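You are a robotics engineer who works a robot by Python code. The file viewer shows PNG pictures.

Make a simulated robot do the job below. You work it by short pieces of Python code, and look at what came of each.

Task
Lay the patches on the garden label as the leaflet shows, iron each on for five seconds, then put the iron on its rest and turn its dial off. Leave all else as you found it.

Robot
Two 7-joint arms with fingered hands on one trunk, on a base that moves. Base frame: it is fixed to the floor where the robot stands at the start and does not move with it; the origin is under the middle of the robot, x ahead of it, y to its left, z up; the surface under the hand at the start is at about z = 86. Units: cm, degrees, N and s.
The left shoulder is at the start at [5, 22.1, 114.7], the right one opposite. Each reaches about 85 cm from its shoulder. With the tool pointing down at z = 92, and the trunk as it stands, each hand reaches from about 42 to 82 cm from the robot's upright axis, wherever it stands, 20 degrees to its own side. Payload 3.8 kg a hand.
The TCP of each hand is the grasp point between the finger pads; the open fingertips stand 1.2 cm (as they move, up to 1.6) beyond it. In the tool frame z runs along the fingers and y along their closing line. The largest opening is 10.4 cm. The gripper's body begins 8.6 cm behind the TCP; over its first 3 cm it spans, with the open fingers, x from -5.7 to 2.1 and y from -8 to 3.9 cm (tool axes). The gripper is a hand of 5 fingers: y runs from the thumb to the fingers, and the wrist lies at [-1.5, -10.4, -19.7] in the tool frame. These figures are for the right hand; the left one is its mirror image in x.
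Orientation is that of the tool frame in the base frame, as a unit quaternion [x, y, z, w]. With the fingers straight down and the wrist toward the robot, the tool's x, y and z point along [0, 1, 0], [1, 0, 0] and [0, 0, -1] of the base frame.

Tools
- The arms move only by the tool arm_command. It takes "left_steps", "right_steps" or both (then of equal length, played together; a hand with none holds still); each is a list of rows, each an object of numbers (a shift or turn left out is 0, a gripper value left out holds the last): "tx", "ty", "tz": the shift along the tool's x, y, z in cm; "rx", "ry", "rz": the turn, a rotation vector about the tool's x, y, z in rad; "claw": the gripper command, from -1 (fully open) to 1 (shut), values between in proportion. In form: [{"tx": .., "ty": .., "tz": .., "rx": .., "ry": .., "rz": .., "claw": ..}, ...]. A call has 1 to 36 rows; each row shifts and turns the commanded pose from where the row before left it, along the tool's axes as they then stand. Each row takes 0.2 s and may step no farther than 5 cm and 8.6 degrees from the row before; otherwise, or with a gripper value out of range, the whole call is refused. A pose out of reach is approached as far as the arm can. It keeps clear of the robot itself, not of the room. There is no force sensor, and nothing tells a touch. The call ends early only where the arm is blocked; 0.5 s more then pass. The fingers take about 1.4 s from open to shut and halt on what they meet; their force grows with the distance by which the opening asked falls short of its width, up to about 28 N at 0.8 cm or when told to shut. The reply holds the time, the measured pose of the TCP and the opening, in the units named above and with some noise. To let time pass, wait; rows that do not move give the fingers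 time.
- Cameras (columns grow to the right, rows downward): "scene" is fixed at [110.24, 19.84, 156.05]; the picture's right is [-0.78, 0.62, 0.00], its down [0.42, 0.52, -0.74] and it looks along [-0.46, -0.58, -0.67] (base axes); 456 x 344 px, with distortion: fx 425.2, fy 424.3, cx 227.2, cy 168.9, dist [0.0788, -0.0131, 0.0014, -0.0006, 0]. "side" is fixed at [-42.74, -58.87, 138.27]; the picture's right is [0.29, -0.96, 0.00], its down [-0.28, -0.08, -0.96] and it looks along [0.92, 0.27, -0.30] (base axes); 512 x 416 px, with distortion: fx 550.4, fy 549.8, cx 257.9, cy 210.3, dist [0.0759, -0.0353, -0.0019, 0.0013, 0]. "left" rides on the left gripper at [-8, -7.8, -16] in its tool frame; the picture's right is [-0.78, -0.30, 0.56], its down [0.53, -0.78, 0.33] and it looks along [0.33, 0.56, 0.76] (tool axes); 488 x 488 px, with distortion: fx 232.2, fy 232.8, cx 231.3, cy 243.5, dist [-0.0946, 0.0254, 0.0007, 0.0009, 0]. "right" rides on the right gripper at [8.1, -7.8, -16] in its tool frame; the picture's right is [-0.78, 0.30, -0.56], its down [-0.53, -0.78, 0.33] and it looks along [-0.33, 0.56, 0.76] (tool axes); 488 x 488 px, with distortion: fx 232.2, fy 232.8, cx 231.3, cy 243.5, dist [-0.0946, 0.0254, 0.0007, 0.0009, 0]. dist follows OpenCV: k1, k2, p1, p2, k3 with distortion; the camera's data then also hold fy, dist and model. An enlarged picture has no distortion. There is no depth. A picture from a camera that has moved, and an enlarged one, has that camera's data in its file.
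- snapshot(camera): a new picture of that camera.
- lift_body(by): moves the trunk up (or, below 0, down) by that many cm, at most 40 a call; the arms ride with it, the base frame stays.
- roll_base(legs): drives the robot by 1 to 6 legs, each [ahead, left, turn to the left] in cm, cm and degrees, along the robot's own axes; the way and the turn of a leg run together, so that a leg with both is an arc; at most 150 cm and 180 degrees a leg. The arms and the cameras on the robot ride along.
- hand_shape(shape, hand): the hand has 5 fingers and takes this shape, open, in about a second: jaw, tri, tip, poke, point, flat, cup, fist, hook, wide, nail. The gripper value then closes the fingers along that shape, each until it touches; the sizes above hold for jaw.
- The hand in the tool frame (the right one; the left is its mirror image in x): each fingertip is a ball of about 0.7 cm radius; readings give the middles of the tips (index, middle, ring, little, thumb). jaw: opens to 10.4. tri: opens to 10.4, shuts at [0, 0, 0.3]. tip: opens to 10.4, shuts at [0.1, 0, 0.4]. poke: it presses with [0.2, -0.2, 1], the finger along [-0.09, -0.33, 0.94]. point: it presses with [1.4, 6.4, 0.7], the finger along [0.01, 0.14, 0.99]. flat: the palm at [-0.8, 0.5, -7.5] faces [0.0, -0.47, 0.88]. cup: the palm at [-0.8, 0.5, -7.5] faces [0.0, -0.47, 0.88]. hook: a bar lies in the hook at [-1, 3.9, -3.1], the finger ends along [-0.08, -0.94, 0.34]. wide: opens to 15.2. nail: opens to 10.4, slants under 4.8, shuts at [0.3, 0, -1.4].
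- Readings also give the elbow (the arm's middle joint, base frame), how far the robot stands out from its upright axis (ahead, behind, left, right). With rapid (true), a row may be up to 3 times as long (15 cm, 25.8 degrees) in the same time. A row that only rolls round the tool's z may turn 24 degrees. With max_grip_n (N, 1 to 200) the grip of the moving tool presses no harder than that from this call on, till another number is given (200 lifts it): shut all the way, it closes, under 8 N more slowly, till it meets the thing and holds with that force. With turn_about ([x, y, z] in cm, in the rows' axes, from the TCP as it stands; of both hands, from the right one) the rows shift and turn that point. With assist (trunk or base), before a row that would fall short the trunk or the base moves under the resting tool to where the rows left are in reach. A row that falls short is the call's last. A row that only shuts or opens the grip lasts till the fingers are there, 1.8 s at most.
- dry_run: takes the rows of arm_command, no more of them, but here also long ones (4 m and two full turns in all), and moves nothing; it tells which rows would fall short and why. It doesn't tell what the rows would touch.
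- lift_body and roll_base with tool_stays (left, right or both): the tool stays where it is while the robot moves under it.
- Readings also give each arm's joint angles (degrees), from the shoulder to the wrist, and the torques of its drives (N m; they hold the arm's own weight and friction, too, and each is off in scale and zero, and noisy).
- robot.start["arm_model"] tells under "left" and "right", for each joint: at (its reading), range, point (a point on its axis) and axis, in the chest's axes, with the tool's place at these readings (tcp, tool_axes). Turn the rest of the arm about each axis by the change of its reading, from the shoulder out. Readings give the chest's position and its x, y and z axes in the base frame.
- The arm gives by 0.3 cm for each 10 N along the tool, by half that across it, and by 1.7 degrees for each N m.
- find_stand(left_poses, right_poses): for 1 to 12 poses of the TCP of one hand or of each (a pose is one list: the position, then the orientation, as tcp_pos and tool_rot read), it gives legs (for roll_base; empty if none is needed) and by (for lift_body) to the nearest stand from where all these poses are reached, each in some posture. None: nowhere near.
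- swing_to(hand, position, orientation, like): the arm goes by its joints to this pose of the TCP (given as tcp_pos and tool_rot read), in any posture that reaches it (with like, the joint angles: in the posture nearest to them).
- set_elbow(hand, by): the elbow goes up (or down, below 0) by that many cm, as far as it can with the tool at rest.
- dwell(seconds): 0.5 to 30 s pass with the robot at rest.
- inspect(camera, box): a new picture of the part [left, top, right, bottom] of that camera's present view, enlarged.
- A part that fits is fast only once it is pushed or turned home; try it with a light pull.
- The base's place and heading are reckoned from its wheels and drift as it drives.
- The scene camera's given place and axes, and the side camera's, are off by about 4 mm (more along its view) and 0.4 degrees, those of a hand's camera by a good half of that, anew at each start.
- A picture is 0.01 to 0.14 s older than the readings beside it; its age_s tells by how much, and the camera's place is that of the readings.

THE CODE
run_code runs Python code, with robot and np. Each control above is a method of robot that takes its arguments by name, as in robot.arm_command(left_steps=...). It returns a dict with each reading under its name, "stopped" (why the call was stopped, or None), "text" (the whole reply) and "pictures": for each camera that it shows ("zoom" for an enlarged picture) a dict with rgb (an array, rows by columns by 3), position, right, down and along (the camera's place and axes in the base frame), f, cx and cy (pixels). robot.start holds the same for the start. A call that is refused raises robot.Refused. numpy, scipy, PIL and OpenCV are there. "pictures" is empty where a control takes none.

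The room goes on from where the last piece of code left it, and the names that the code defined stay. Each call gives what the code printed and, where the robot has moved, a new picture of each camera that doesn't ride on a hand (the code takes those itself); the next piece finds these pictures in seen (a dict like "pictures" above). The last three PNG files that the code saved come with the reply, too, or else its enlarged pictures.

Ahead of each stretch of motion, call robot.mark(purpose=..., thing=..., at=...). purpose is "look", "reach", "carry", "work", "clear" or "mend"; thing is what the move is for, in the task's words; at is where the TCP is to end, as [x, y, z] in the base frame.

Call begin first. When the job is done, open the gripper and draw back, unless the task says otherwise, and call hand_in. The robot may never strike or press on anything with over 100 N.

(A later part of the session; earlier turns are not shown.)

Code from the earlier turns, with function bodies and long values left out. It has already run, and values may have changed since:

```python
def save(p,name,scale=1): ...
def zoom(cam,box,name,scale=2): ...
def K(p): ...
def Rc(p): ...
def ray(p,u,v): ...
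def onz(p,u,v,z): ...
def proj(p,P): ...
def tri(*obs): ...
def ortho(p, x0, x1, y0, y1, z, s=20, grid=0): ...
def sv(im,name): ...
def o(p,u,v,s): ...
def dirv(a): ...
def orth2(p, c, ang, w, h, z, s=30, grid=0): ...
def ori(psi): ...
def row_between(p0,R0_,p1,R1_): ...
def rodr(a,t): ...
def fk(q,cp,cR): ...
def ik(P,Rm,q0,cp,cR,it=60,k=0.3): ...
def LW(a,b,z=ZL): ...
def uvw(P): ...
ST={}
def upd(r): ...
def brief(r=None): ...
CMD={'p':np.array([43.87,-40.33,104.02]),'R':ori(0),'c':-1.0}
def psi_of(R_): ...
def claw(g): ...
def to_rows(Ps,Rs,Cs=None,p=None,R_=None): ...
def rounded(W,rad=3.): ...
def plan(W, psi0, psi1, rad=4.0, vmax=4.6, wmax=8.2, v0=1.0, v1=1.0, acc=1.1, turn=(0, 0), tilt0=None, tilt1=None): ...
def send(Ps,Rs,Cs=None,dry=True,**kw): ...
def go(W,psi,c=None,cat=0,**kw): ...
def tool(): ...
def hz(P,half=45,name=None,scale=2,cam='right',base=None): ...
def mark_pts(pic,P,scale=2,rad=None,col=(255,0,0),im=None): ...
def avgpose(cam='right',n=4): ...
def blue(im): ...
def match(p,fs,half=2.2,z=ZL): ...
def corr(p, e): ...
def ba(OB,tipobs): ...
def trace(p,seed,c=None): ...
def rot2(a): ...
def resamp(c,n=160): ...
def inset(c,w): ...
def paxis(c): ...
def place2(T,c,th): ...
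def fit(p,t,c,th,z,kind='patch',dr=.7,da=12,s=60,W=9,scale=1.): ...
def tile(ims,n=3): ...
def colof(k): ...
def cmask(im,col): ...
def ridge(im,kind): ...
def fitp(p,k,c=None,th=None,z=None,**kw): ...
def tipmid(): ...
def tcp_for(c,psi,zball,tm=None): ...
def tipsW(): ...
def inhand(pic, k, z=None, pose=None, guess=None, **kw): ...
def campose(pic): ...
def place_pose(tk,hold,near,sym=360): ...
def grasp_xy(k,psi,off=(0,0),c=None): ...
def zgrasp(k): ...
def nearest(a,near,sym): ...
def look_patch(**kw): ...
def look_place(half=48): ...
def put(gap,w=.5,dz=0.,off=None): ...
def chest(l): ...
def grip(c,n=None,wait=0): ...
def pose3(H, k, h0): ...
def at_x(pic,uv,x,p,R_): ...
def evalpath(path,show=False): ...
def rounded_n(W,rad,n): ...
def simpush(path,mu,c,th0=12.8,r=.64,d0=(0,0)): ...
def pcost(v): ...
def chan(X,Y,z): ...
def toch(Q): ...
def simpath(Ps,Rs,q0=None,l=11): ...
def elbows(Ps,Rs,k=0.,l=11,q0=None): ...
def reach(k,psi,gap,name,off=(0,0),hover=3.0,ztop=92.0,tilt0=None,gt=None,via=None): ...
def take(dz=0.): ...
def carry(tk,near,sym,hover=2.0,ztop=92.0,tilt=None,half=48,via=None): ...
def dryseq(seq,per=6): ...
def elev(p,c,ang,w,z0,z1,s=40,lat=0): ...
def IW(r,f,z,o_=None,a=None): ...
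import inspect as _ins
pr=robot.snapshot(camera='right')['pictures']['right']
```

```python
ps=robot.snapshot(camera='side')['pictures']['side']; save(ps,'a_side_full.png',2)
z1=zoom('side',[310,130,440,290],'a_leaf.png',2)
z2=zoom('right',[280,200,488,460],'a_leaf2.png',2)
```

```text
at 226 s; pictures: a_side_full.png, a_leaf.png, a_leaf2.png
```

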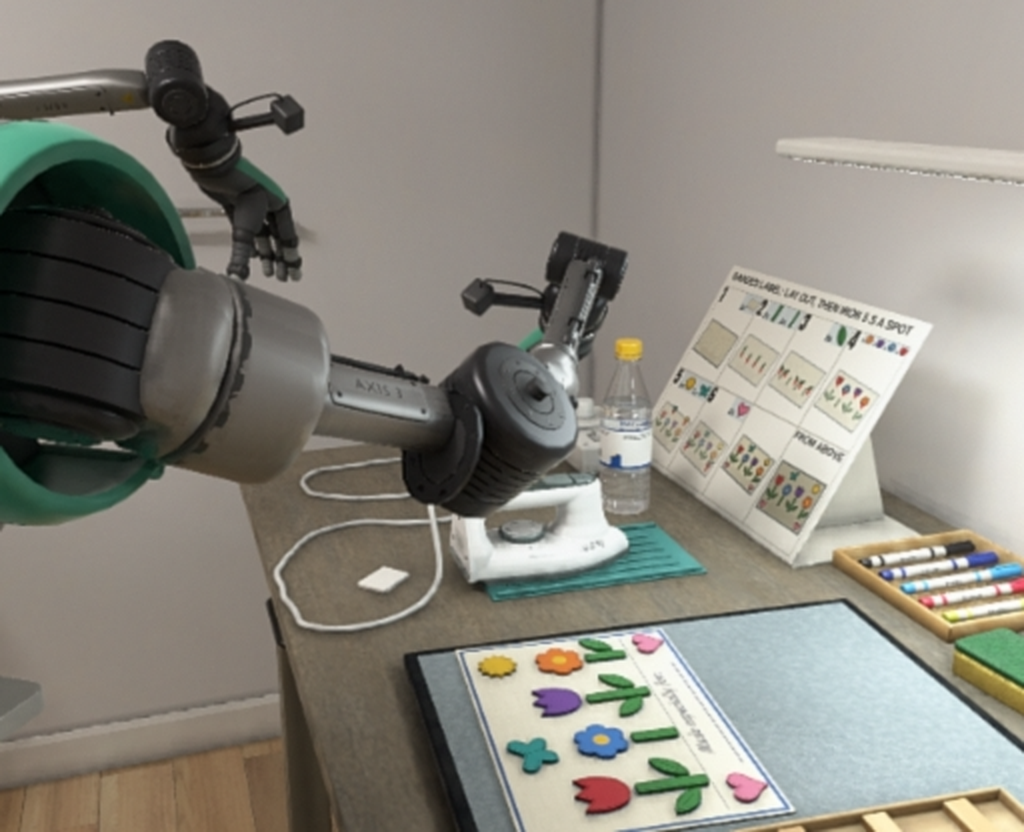

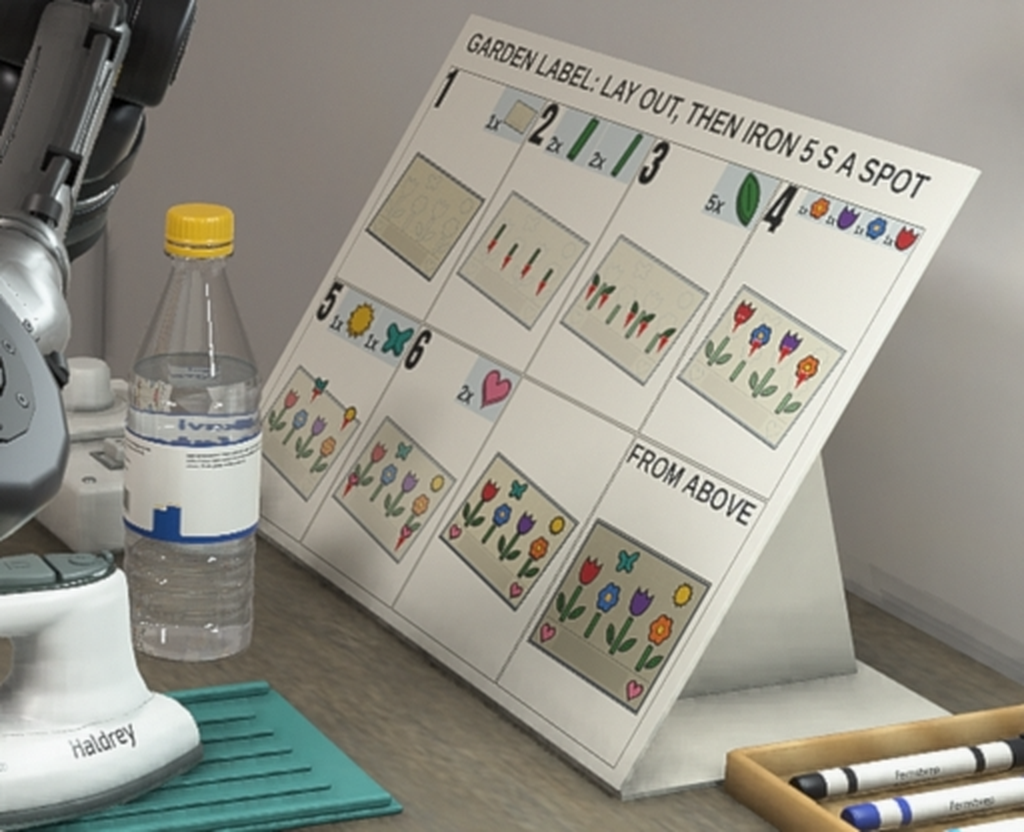

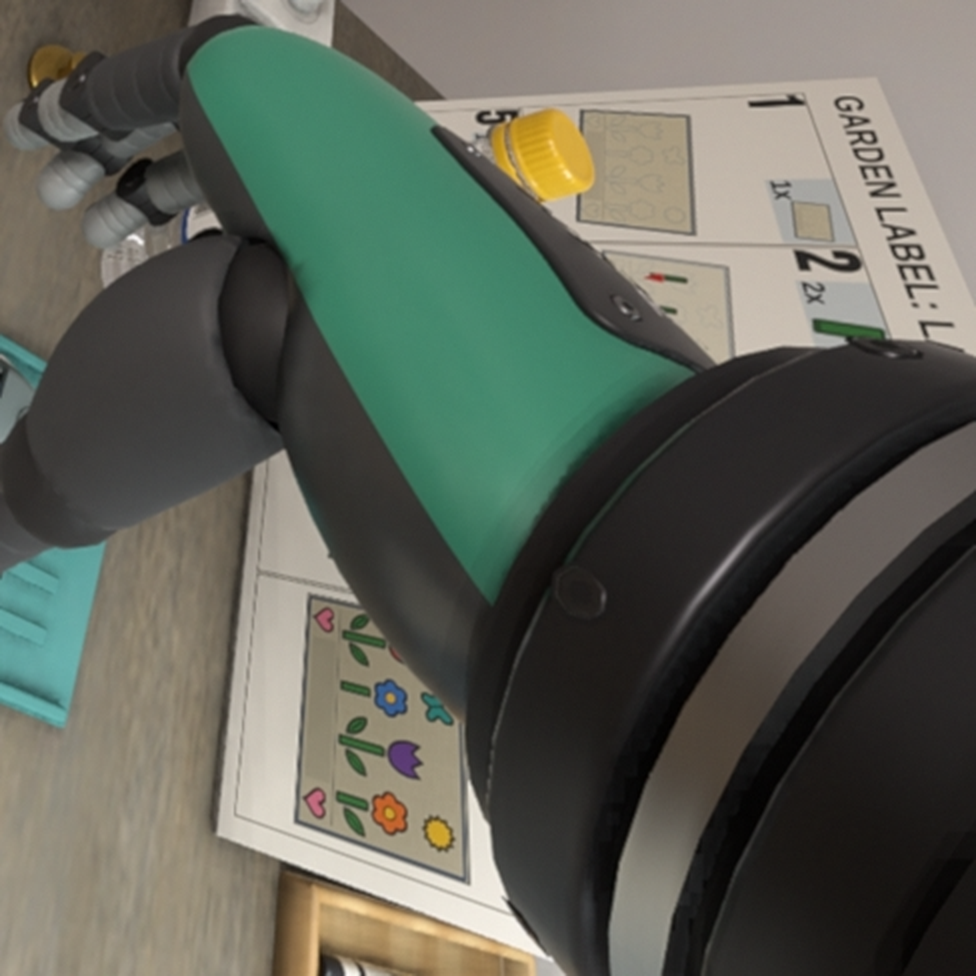

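```python
zl=hz([IW(0,0.9,95.9)],half=30,name='a_lamp.png',scale=2)
pl=robot.snapshot(camera='left')['pictures']['left']; save(pl,'a_left.png',2)
zk=zoom('side',[270,185,330,245],'a_sock.png',2)
```

```text
at 226 s; pictures: a_lamp.png, a_left.png, a_sock.png
```

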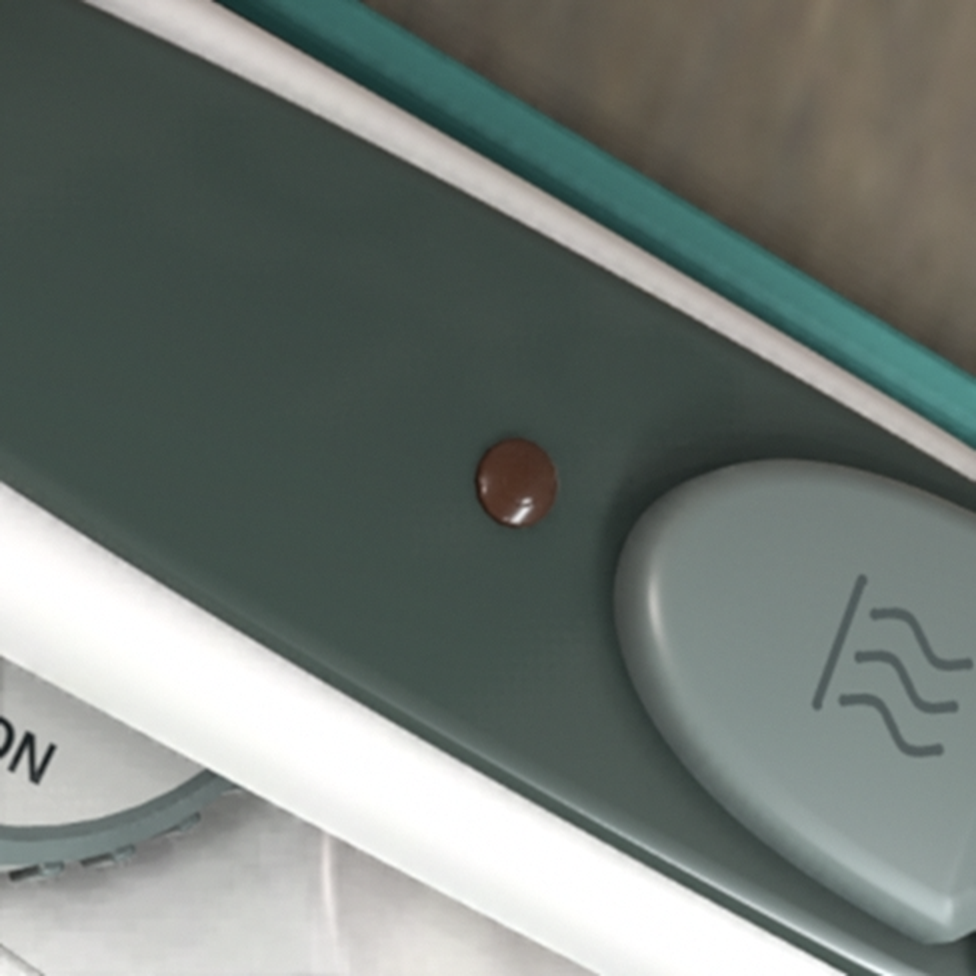

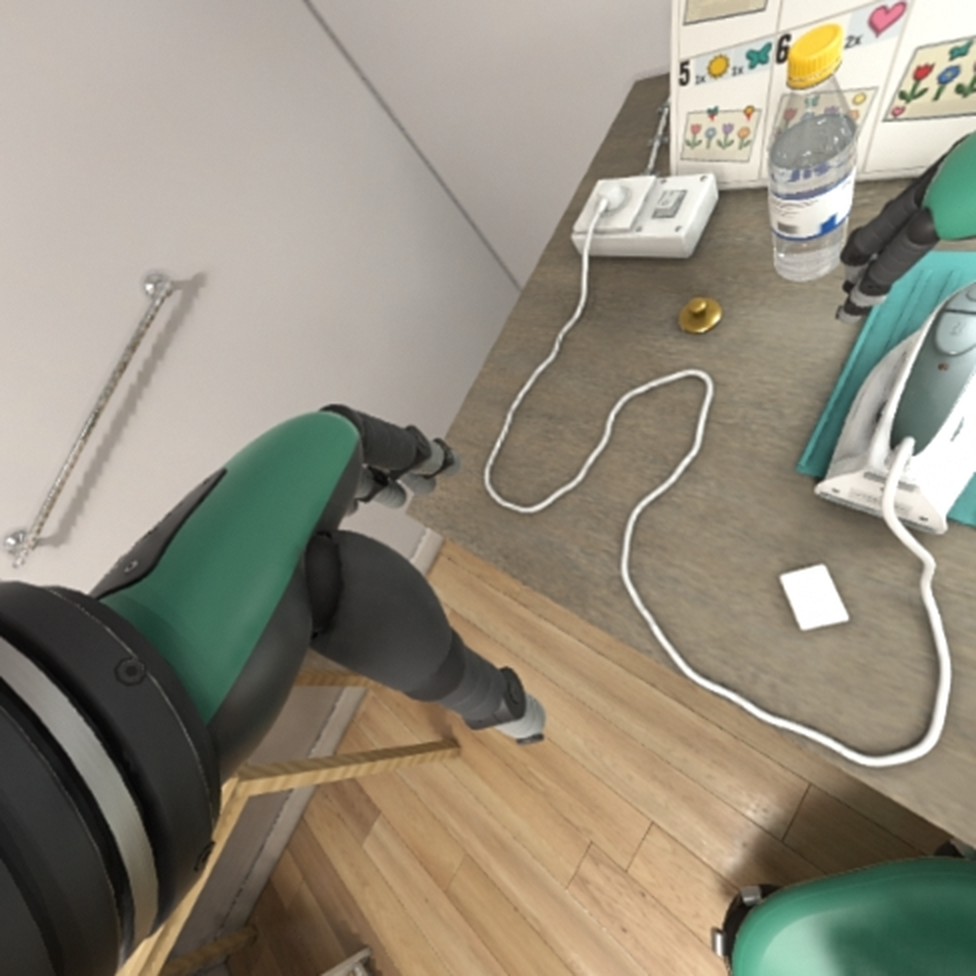

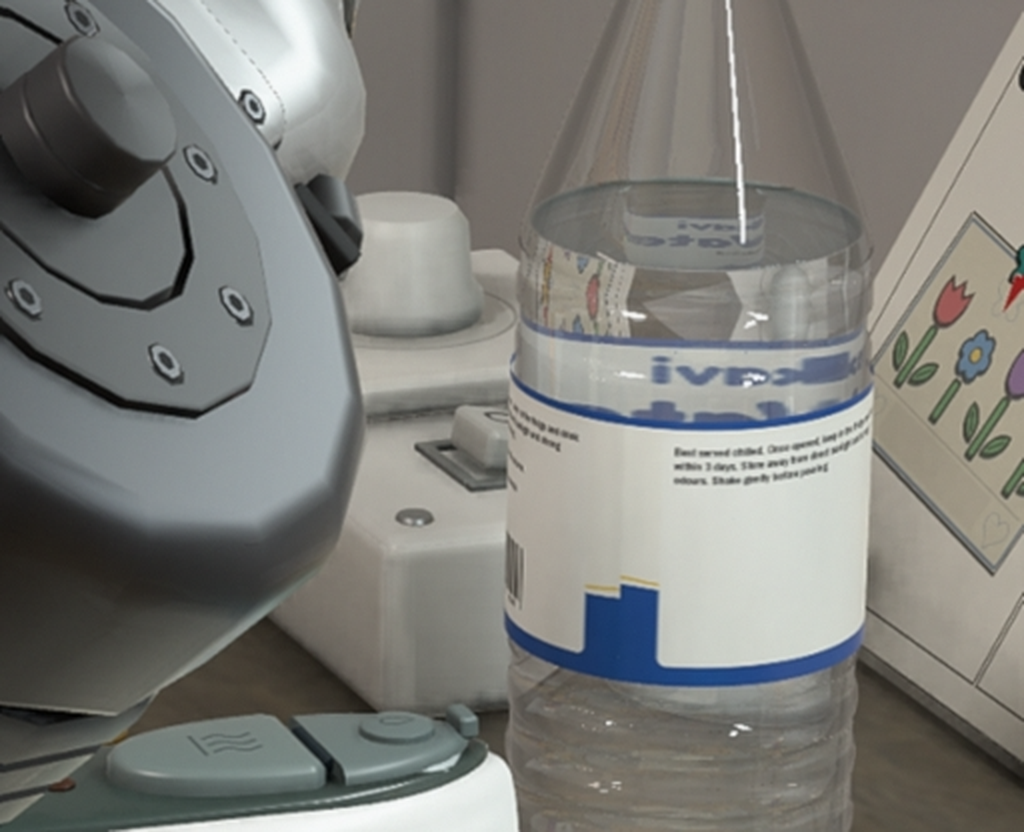

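```python
zk2=zoom('left',[280,70,365,140],'a_sock2.png',2)
zk3=zoom('left',[318,85,352,119],'a_sock3.png',2)
zk4=zoom('left',[405,215,488,285],'a_heel.png',2)
```

```text
at 226 s; pictures: a_sock2.png, a_sock3.png, a_heel.png
```

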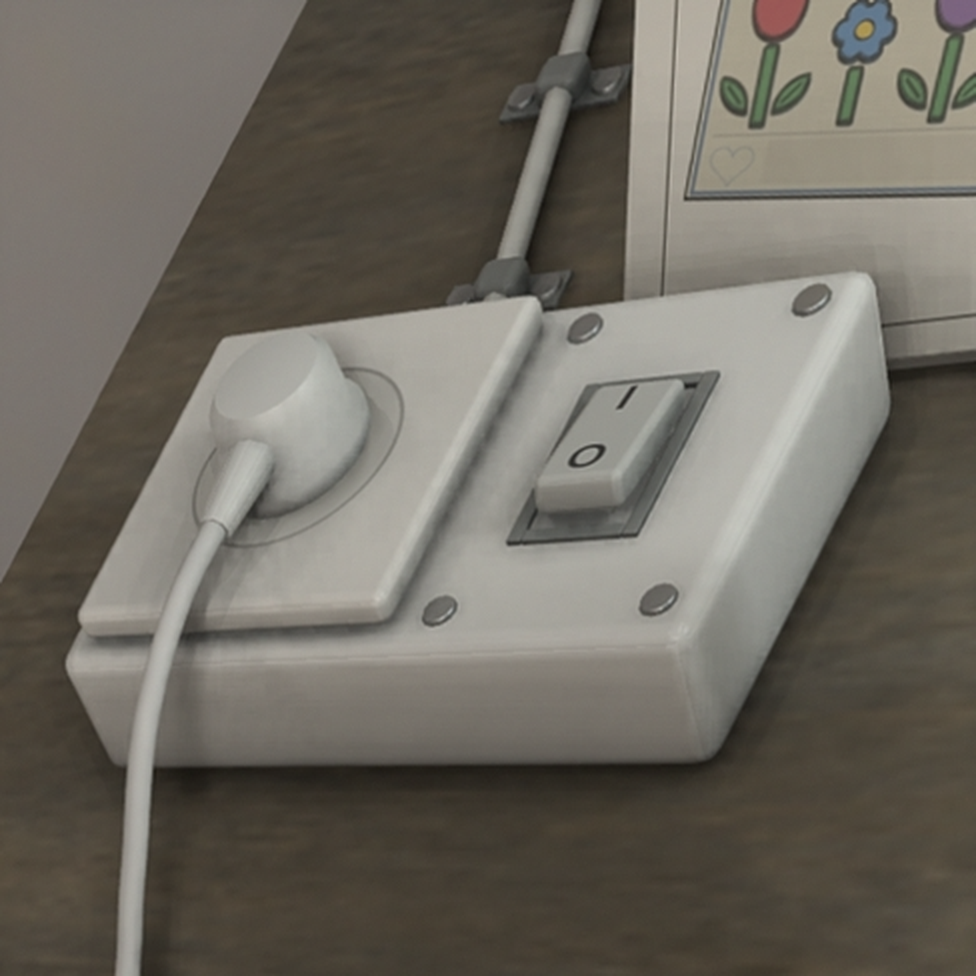

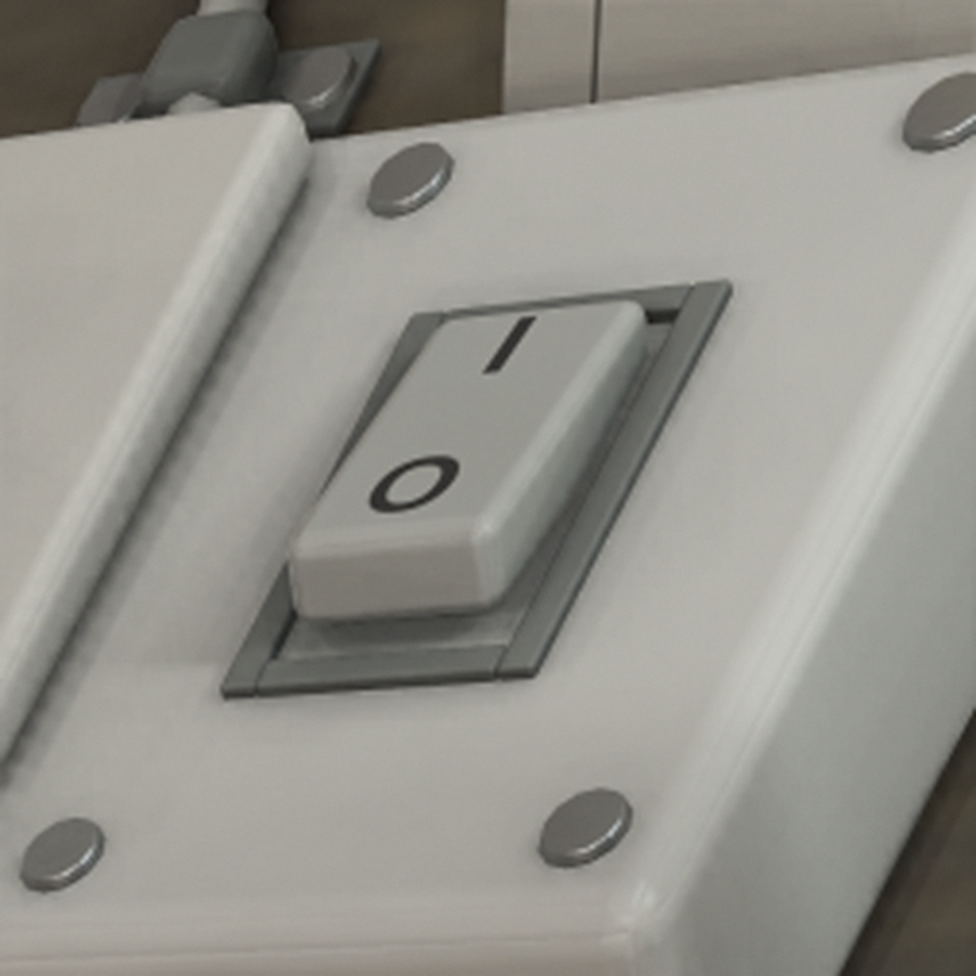

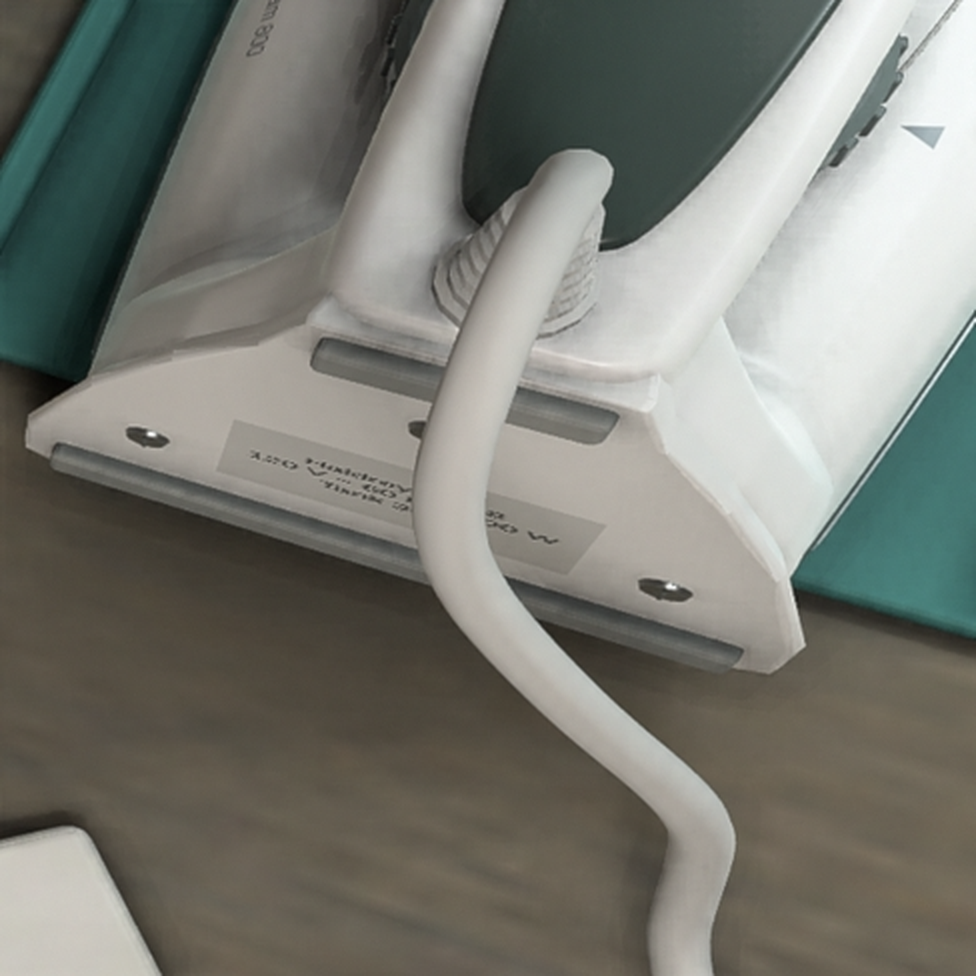

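```python
from scipy.optimize import minimize, differential_evolution
import cv2
half=[(-6,3.9),(-5.7,4.2),(-2,4.65),(2,4.65),(5,4.3),(7,3.65),(9,2.7),(11,1.4),(12.2,0.3)]
SOLE=np.array([(w,f) for f,w in half]+[(-w,f) for f,w in half[::-1]])
def edges(P):
    A=P;B=np.roll(P,-1,0);D=B-A;N=np.c_[D[:,1],-D[:,0]];N/=np.linalg.norm(N,axis=1)[:,None]
    c=P.mean(0); s=np.sign(((A-c)*N).sum(1)); N*=s[:,None]; return N,(A*N).sum(1)
SN,SD=edges(SOLE)
def circ(a,b,r,n=12): t=np.arange(n)*2*np.pi/n; return np.c_[a+r*np.cos(t),b+r*np.sin(t)]
def rect(a,b,w,h): return np.array([(a-w,b-h),(a+w,b-h),(a+w,b+h),(a-w,b+h)])
def leaf(a,b,s): return np.array([(a-s*1.15,b-1.27),(a+s*1.15,b+1.27),(a+s*.8,b-.5),(a-s*.8,b+.5),(a+s*1.15,b+.4),(a+s*.3,b+1.27),(a-s*1.15,b-.4),(a-s*.3,b-1.27)])
def tulip(a): return np.array([(a-1.95,5.0),(a,5.2),(a+1.95,5.0),(a+1.9,2.4),(a+1.1,1.3),(a,1.0),(a-1.1,1.3),(a-1.9,2.4)])
def heart(a): return np.array([(a,-9.1),(a+1.5,-7.5),(a+1.6,-6.9),(a+1.0,-6.2),(a-1.0,-6.2),(a-1.6,-6.9),(a-1.5,-7.5)])
PO={'L1':rect(-9.53,-2.16,.55,2.9),'S1':rect(-3.15,-3.07,.55,2.0),'L2':rect(3.24,-2.18,.55,2.9),'S2':rect(9.62,-3.09,.55,2.0),
 'f1':leaf(-11.63,-2.75,-1),'f2':leaf(-7.44,-2.76,1),'f3':leaf(1.14,-2.77,-1),'f4':leaf(5.33,-2.78,1),'f5':leaf(11.72,-2.79,1),
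 'red':tulip(-9.52),'pur':tulip(3.25),'blue':circ(-3.14,1.32,2.2),'ora':circ(9.63,1.3,2.2),'sun':circ(10.03,6.78,1.8),'but':rect(-3.55,6.95,2.1,1.85),'h1':heart(-10.93),'h2':heart(11.01)}
def toiron(P,x):
    a,b,th=x; h=np.radians(-90+th); F=np.array([np.cos(h),np.sin(h)]); Rr=np.array([F[1],-F[0]]); Q=P-[a,b]; return np.c_[Q@Rr,Q@F]
def margin(P,x): return (SD[None]-toiron(P,x)@SN.T).min()
def best(names,thmax=40):
    P=np.vstack([PO[n] for n in names])
    r=differential_evolution(lambda x:-margin(P,x),[(-15,15),(-15,15),(-thmax,thmax)],seed=1,tol=1e-4,maxiter=150,popsize=12,polish=False); return r.x.round(2),round(-r.fun,2)
for g in (['sun','ora','S2','f5','h2'],['ora','S2','f5','h2'],['sun','ora','S2','f5'],['pur','L2','f3','f4'],['sun','pur','L2','f3','f4'],['but','blue','S1'],['red','L1','f1','f2','h1'],['sun','pur'],['sun','pur','but']):
    print(g,best(g),best(g,180))
```

```text
['sun', 'ora', 'S2', 'f5', 'h2'] (array([11.92,  2.69, -5.43]), np.float64(0.32)) (array([ 8.68,  2.36, 13.54]), np.float64(0.27))
['ora', 'S2', 'f5', 'h2'] (array([ 9.97, -0.55,  9.46]), np.float64(1.95)) (array([  11.54,   -4.27, -160.81]), np.float64(1.61))
['sun', 'ora', 'S2', 'f5'] (array([10.86,  3.83, -4.38]), np.float64(1.32)) (array([ 10.03,  -0.48, 180.  ]), np.float64(1.39))
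['pur', 'L2', 'f3', 'f4'] (array([2.95, 0.48, 6.66]), np.float64(1.32)) (array([ 3.52,  0.48, -6.66]), np.float64(1.32))
['sun', 'pur', 'L2', 'f3', 'f4'] (array([  5.99,   4.29, -27.04]), np.float64(0.15)) (array([  5.99,   4.29, -27.04]), np.float64(0.15))
['but', 'blue', 'S1'] (array([-3.15,  4.37,  0.01]), np.float64(1.57)) (array([ -5.01,   0.5 , 168.5 ]), np.float64(0.81))
['red', 'L1', 'f1', 'f2', 'h1'] (array([ -9.17,   0.46, -11.64]), np.float64(1.23)) (array([ -9.17,   0.46, -11.64]), np.float64(1.23))
['sun', 'pur'] (array([  7.1 ,   6.43, -40.  ]), np.float64(0.79)) (array([  7.94,   4.94, -72.03]), np.float64(1.69))
['sun', 'pur', 'but'] (array([ 2.36,  7.32, 40.  ]), np.float64(-3.06)) (array([   5.02,    4.94, -102.03]), np.float64(-0.27))
at 226 s; pictures: none, as the robot has not moved
```

```python
import itertools,time
names=list(PO); t0=time.time()
ga=np.arange(-14,14.01,.25); gb=np.arange(-12,12.01,.25); GA,GB=np.meshgrid(ga,gb,indexing='ij'); G=np.c_[GA.ravel(),GB.ravel()].astype(np.float32)
res={}
ths=np.arange(-120,121,4)
MM=[]
for th in ths:
    h=np.radians(-90+th); F=np.array([np.cos(h),np.sin(h)]); Rr=np.array([F[1],-F[0]]); Nw=(SN[:,:1]*Rr+SN[:,1:]*F).astype(np.float32)
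    GN=G@Nw.T
    MM.append(np.stack([((SD-(PO[n]@Nw.T).max(0)).astype(np.float32)[None]+GN).min(1) for n in names],1))
MM=np.array(MM); print(MM.shape,time.time()-t0)
bits=(1<<np.arange(17)); FULL=(1<<17)-1
def cover(m,thmax,k):
    S=np.unique(((MM[np.abs(ths)<=thmax]>=m)*bits).sum(-1)); S=sorted(map(int,S),key=lambda s:-bin(s).count('1')); mx=[]
    for s in S:
        if not any(s&t==s for t in mx): mx.append(s)
    def rec(c,d):
        if c==FULL: return []
        if d==0: return None
        i=next(j for j in [13,16,15,14,9,4,0,1,2,3,5,6,7,8,10,11,12] if not c>>j&1)
        for s in mx:
            if s>>i&1:
                r=rec(c|s,d-1)
                if r is not None: return [s]+r
    r=rec(0,k); return None if r is None else [[n for j,n in enumerate(names) if s>>j&1] for s in r]
for thmax in (44,120):
    for m in (.3,.5,.7,.9):
        print(thmax,m,cover(m,thmax,4))
```

```text
(61, 10961, 17) 1.6743462085723877
44 0.3 None
44 0.5 None
44 0.7 None
44 0.9 None
120 0.3 None
120 0.5 None
120 0.7 None
120 0.9 None
at 226 s; pictures: none, as the robot has not moved
```

```python
PG=IW(0,1.0,93.6)
robot.mark(purpose='reach',thing='iron',at=[float(x) for x in PG])
r=go([PG],33.3,c=claw(6.6),cat=0,max_grip_n=200,v0=1.2,v1=0.9)
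brief(); print(ST['right_fingertips'])
pre=hz([IW(0,1,94)],half=80,name='b_pre.png',scale=2)
pre_s=zoom('scene',[190,140,310,240],'b_pre_s.png',2)
```

```text
t 227.9 stop None pos [65.67, -28.47, 93.51] psi 33.7 z [-0.002 -0.004 -1.   ] gap 6.69 q [56.7, 29.7, -33.7, 50.5, 63.6, -63.0, -34.6] elb [25.15, -35.27, 112.89]
[[0.58, 3.99, 0.51], [-1.15, 4.13, 0.36], [-2.7, 4.12, 0.0], [-4.3, 4.2, -1.4], [0.0, -4.15, 0.25]]
at 228 s; pictures: scene, side, b_pre.png, b_pre_s.png
```

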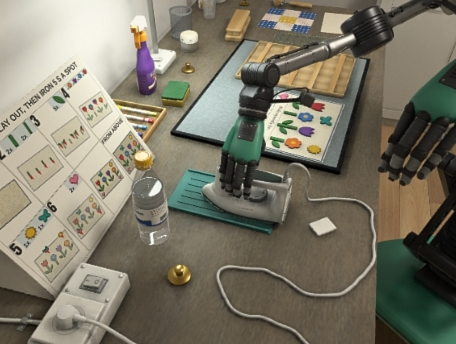

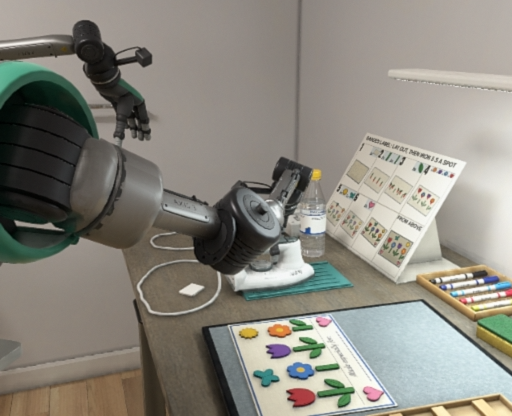

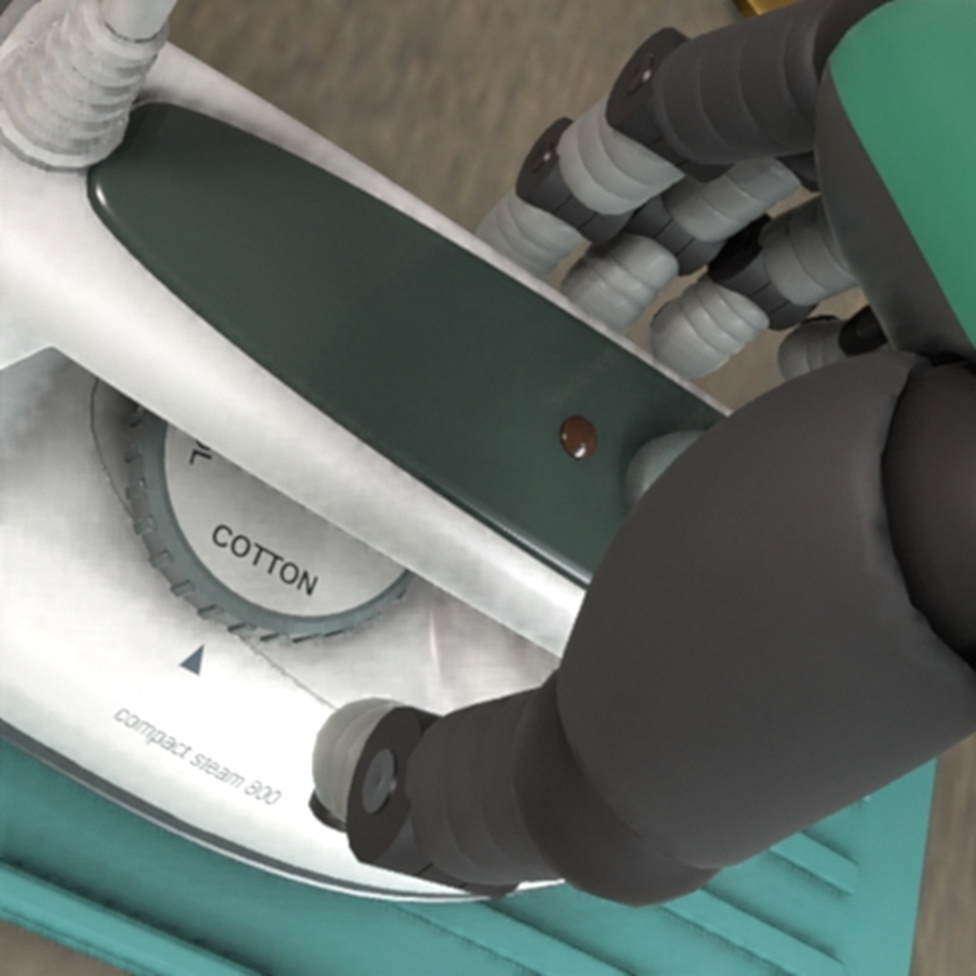

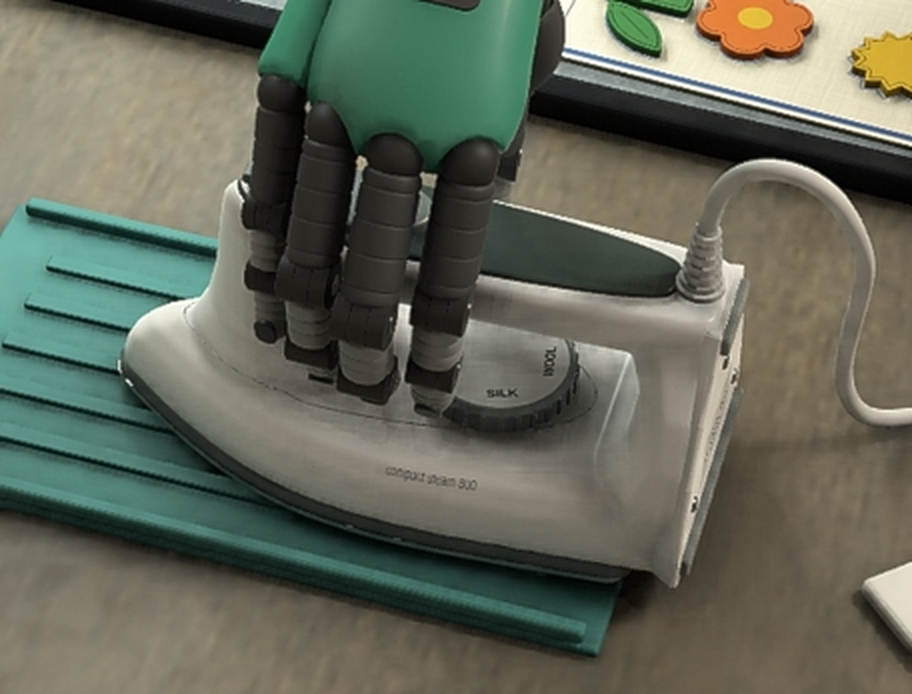

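```python
r=grip(1,n=200)
brief(); print(ST['right_fingertips'], ST['right_joint torques'])
g1=robot.inspect(camera='right',box=[int(x) for x in (lambda u,v:(u-80,v-80,u+80,v+80))(*proj(robot.snapshot(camera='right')['pictures']['right'],[IW(0,1,94)])[0])])['pictures']['zoom']; save(g1,'b_g1.png',2)
g1_s=zoom('scene',[190,140,310,240],'b_g1_s.png',2)
g1_d=zoom('side',[205,215,335,320],'b_g1_d.png',2)
```

```text
t 231.4 stop None pos [65.73, -28.38, 93.5] psi 33.4 z [-0.    -0.004 -1.   ] gap 1.64 q [56.4, 29.9, -33.6, 51.2, 63.5, -62.8, -34.0] elb [24.74, -35.3, 112.7]
[[0.6, 1.59, 0.34], [-1.14, 0.97, 0.36], [-2.75, 2.22, -0.02], [-4.22, 1.38, -1.19], [0.07, -1.93, 0.24]] [21.4, 3.07, 5.57, 6.99, 0.56, 1.1, 0.15]
at 231 s; pictures: scene, side, b_g1.png, b_g1_s.png, b_g1_d.png
```

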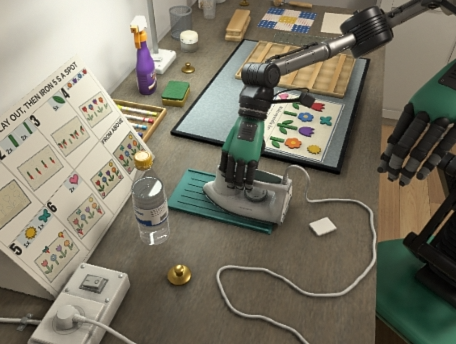

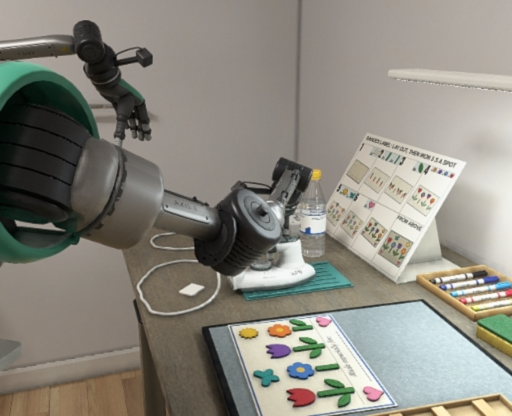

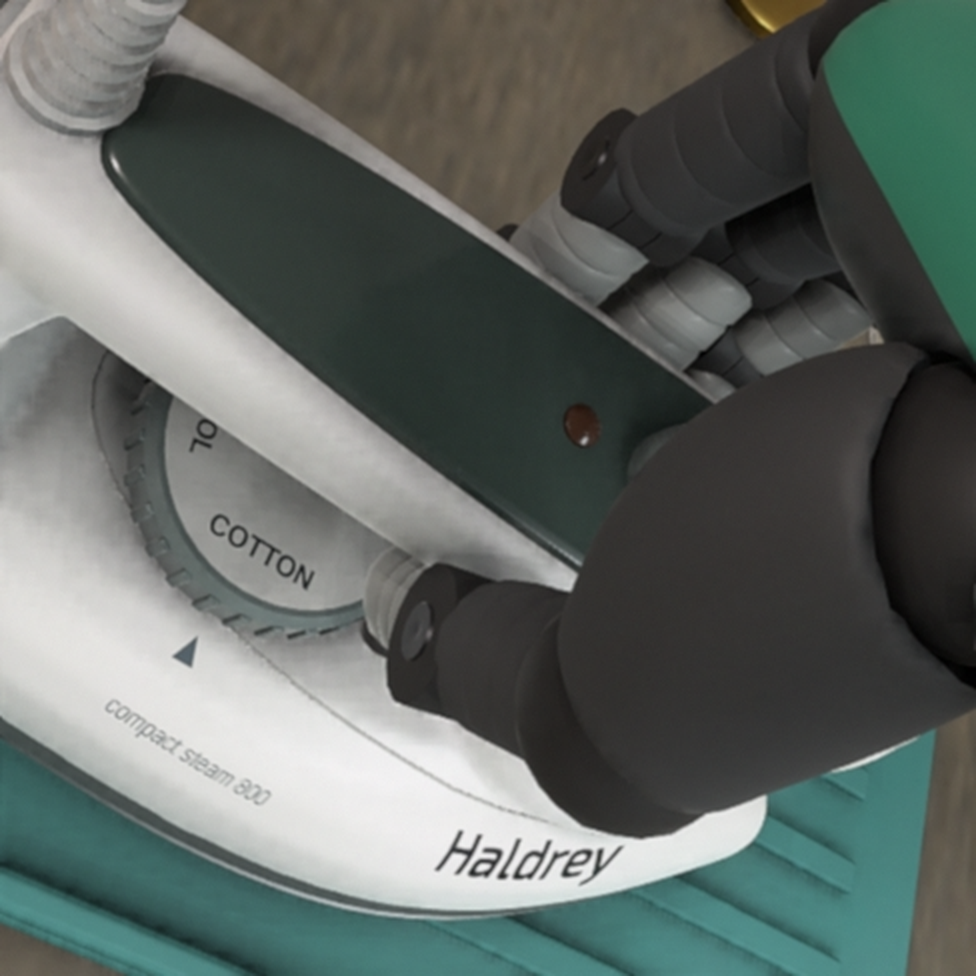

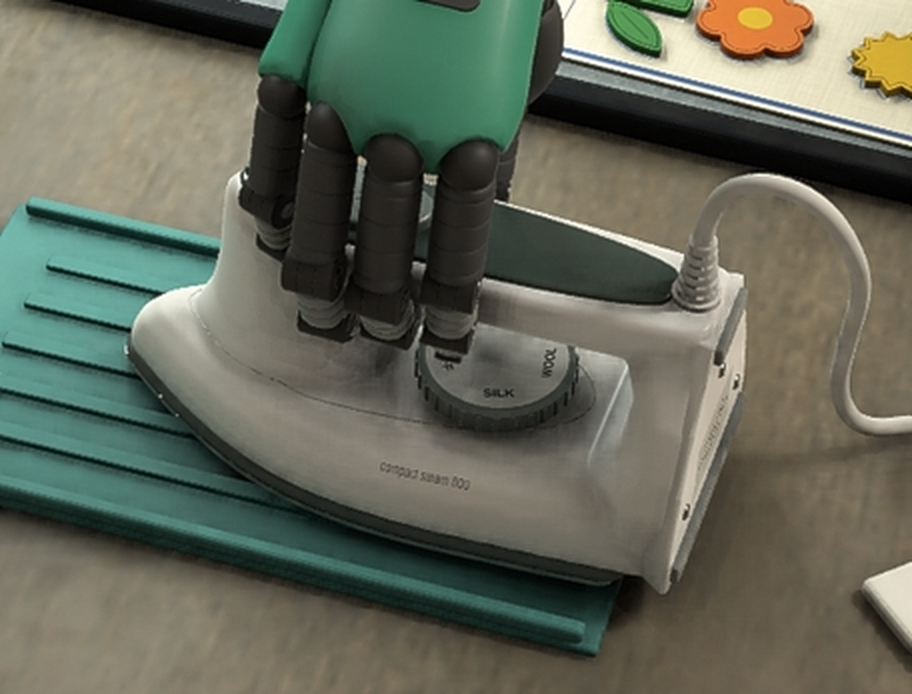

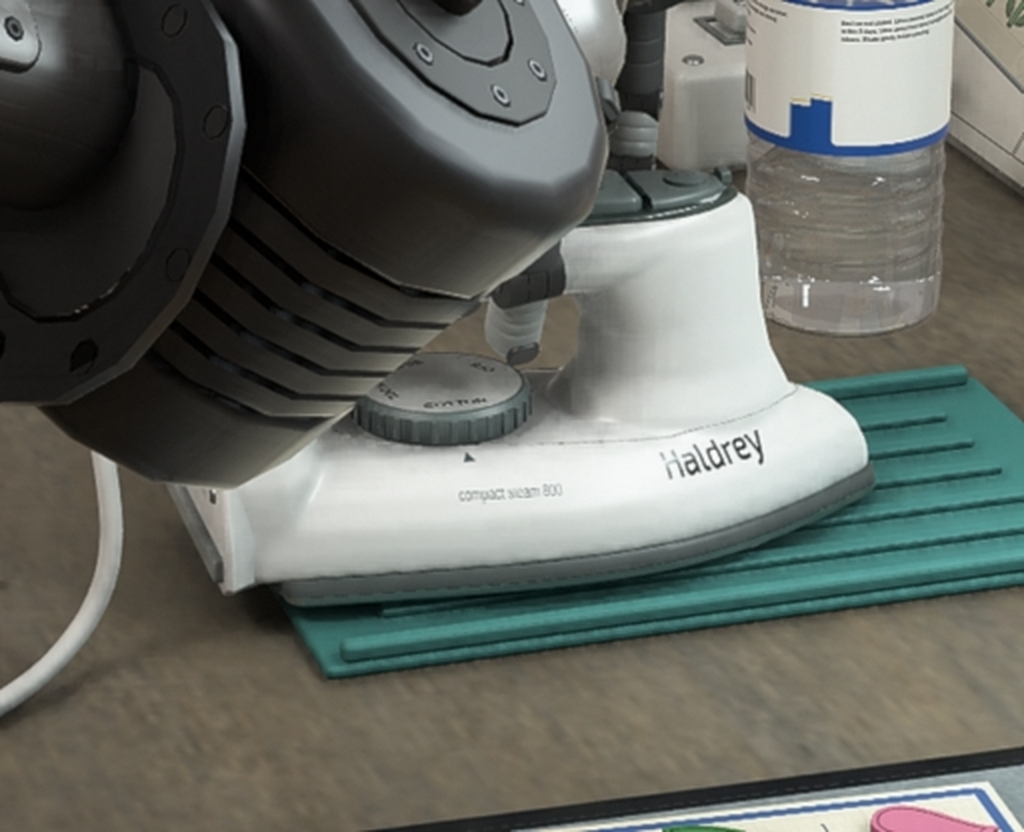

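```python
robot.mark(purpose='carry',thing='iron',at=[float(x) for x in LW(10.2,5.2,99.0)])
r=go([CMD['p']+[0,0,5.0]],33.3,v0=.7,v1=1.0,acc=.6)
brief(); print(ST['right_fingertips'], ST['right_joint torques'])
hb=robot.snapshot(camera='right')['pictures']['right']
g2=hz([IW(1,0,98)],half=105,name='b_g2.png',scale=2,base=hb)
g2_s=zoom('scene',[190,130,310,230],'b_g2_s.png',2)
g2_d=zoom('side',[205,205,335,310],'b_g2_d.png',2)
```

```text
t 233.3 stop None pos [65.63, -28.33, 98.74] psi 33.4 z [-0.002 -0.004 -1.   ] gap 1.79 q [59.2, 31.8, -33.1, 56.2, 62.8, -68.5, -29.7] elb [25.03, -36.29, 114.41]
[[0.07, 1.62, 0.3], [-1.04, 0.78, 0.13], [-2.7, 1.8, -0.11], [-4.44, 1.0, -1.22], [0.01, -1.73, 0.25]] [21.41, 3.5, 6.24, 7.2, 0.75, 1.31, 0.15]
at 233 s; pictures: scene, side, b_g2.png, b_g2_s.png, b_g2_d.png
```

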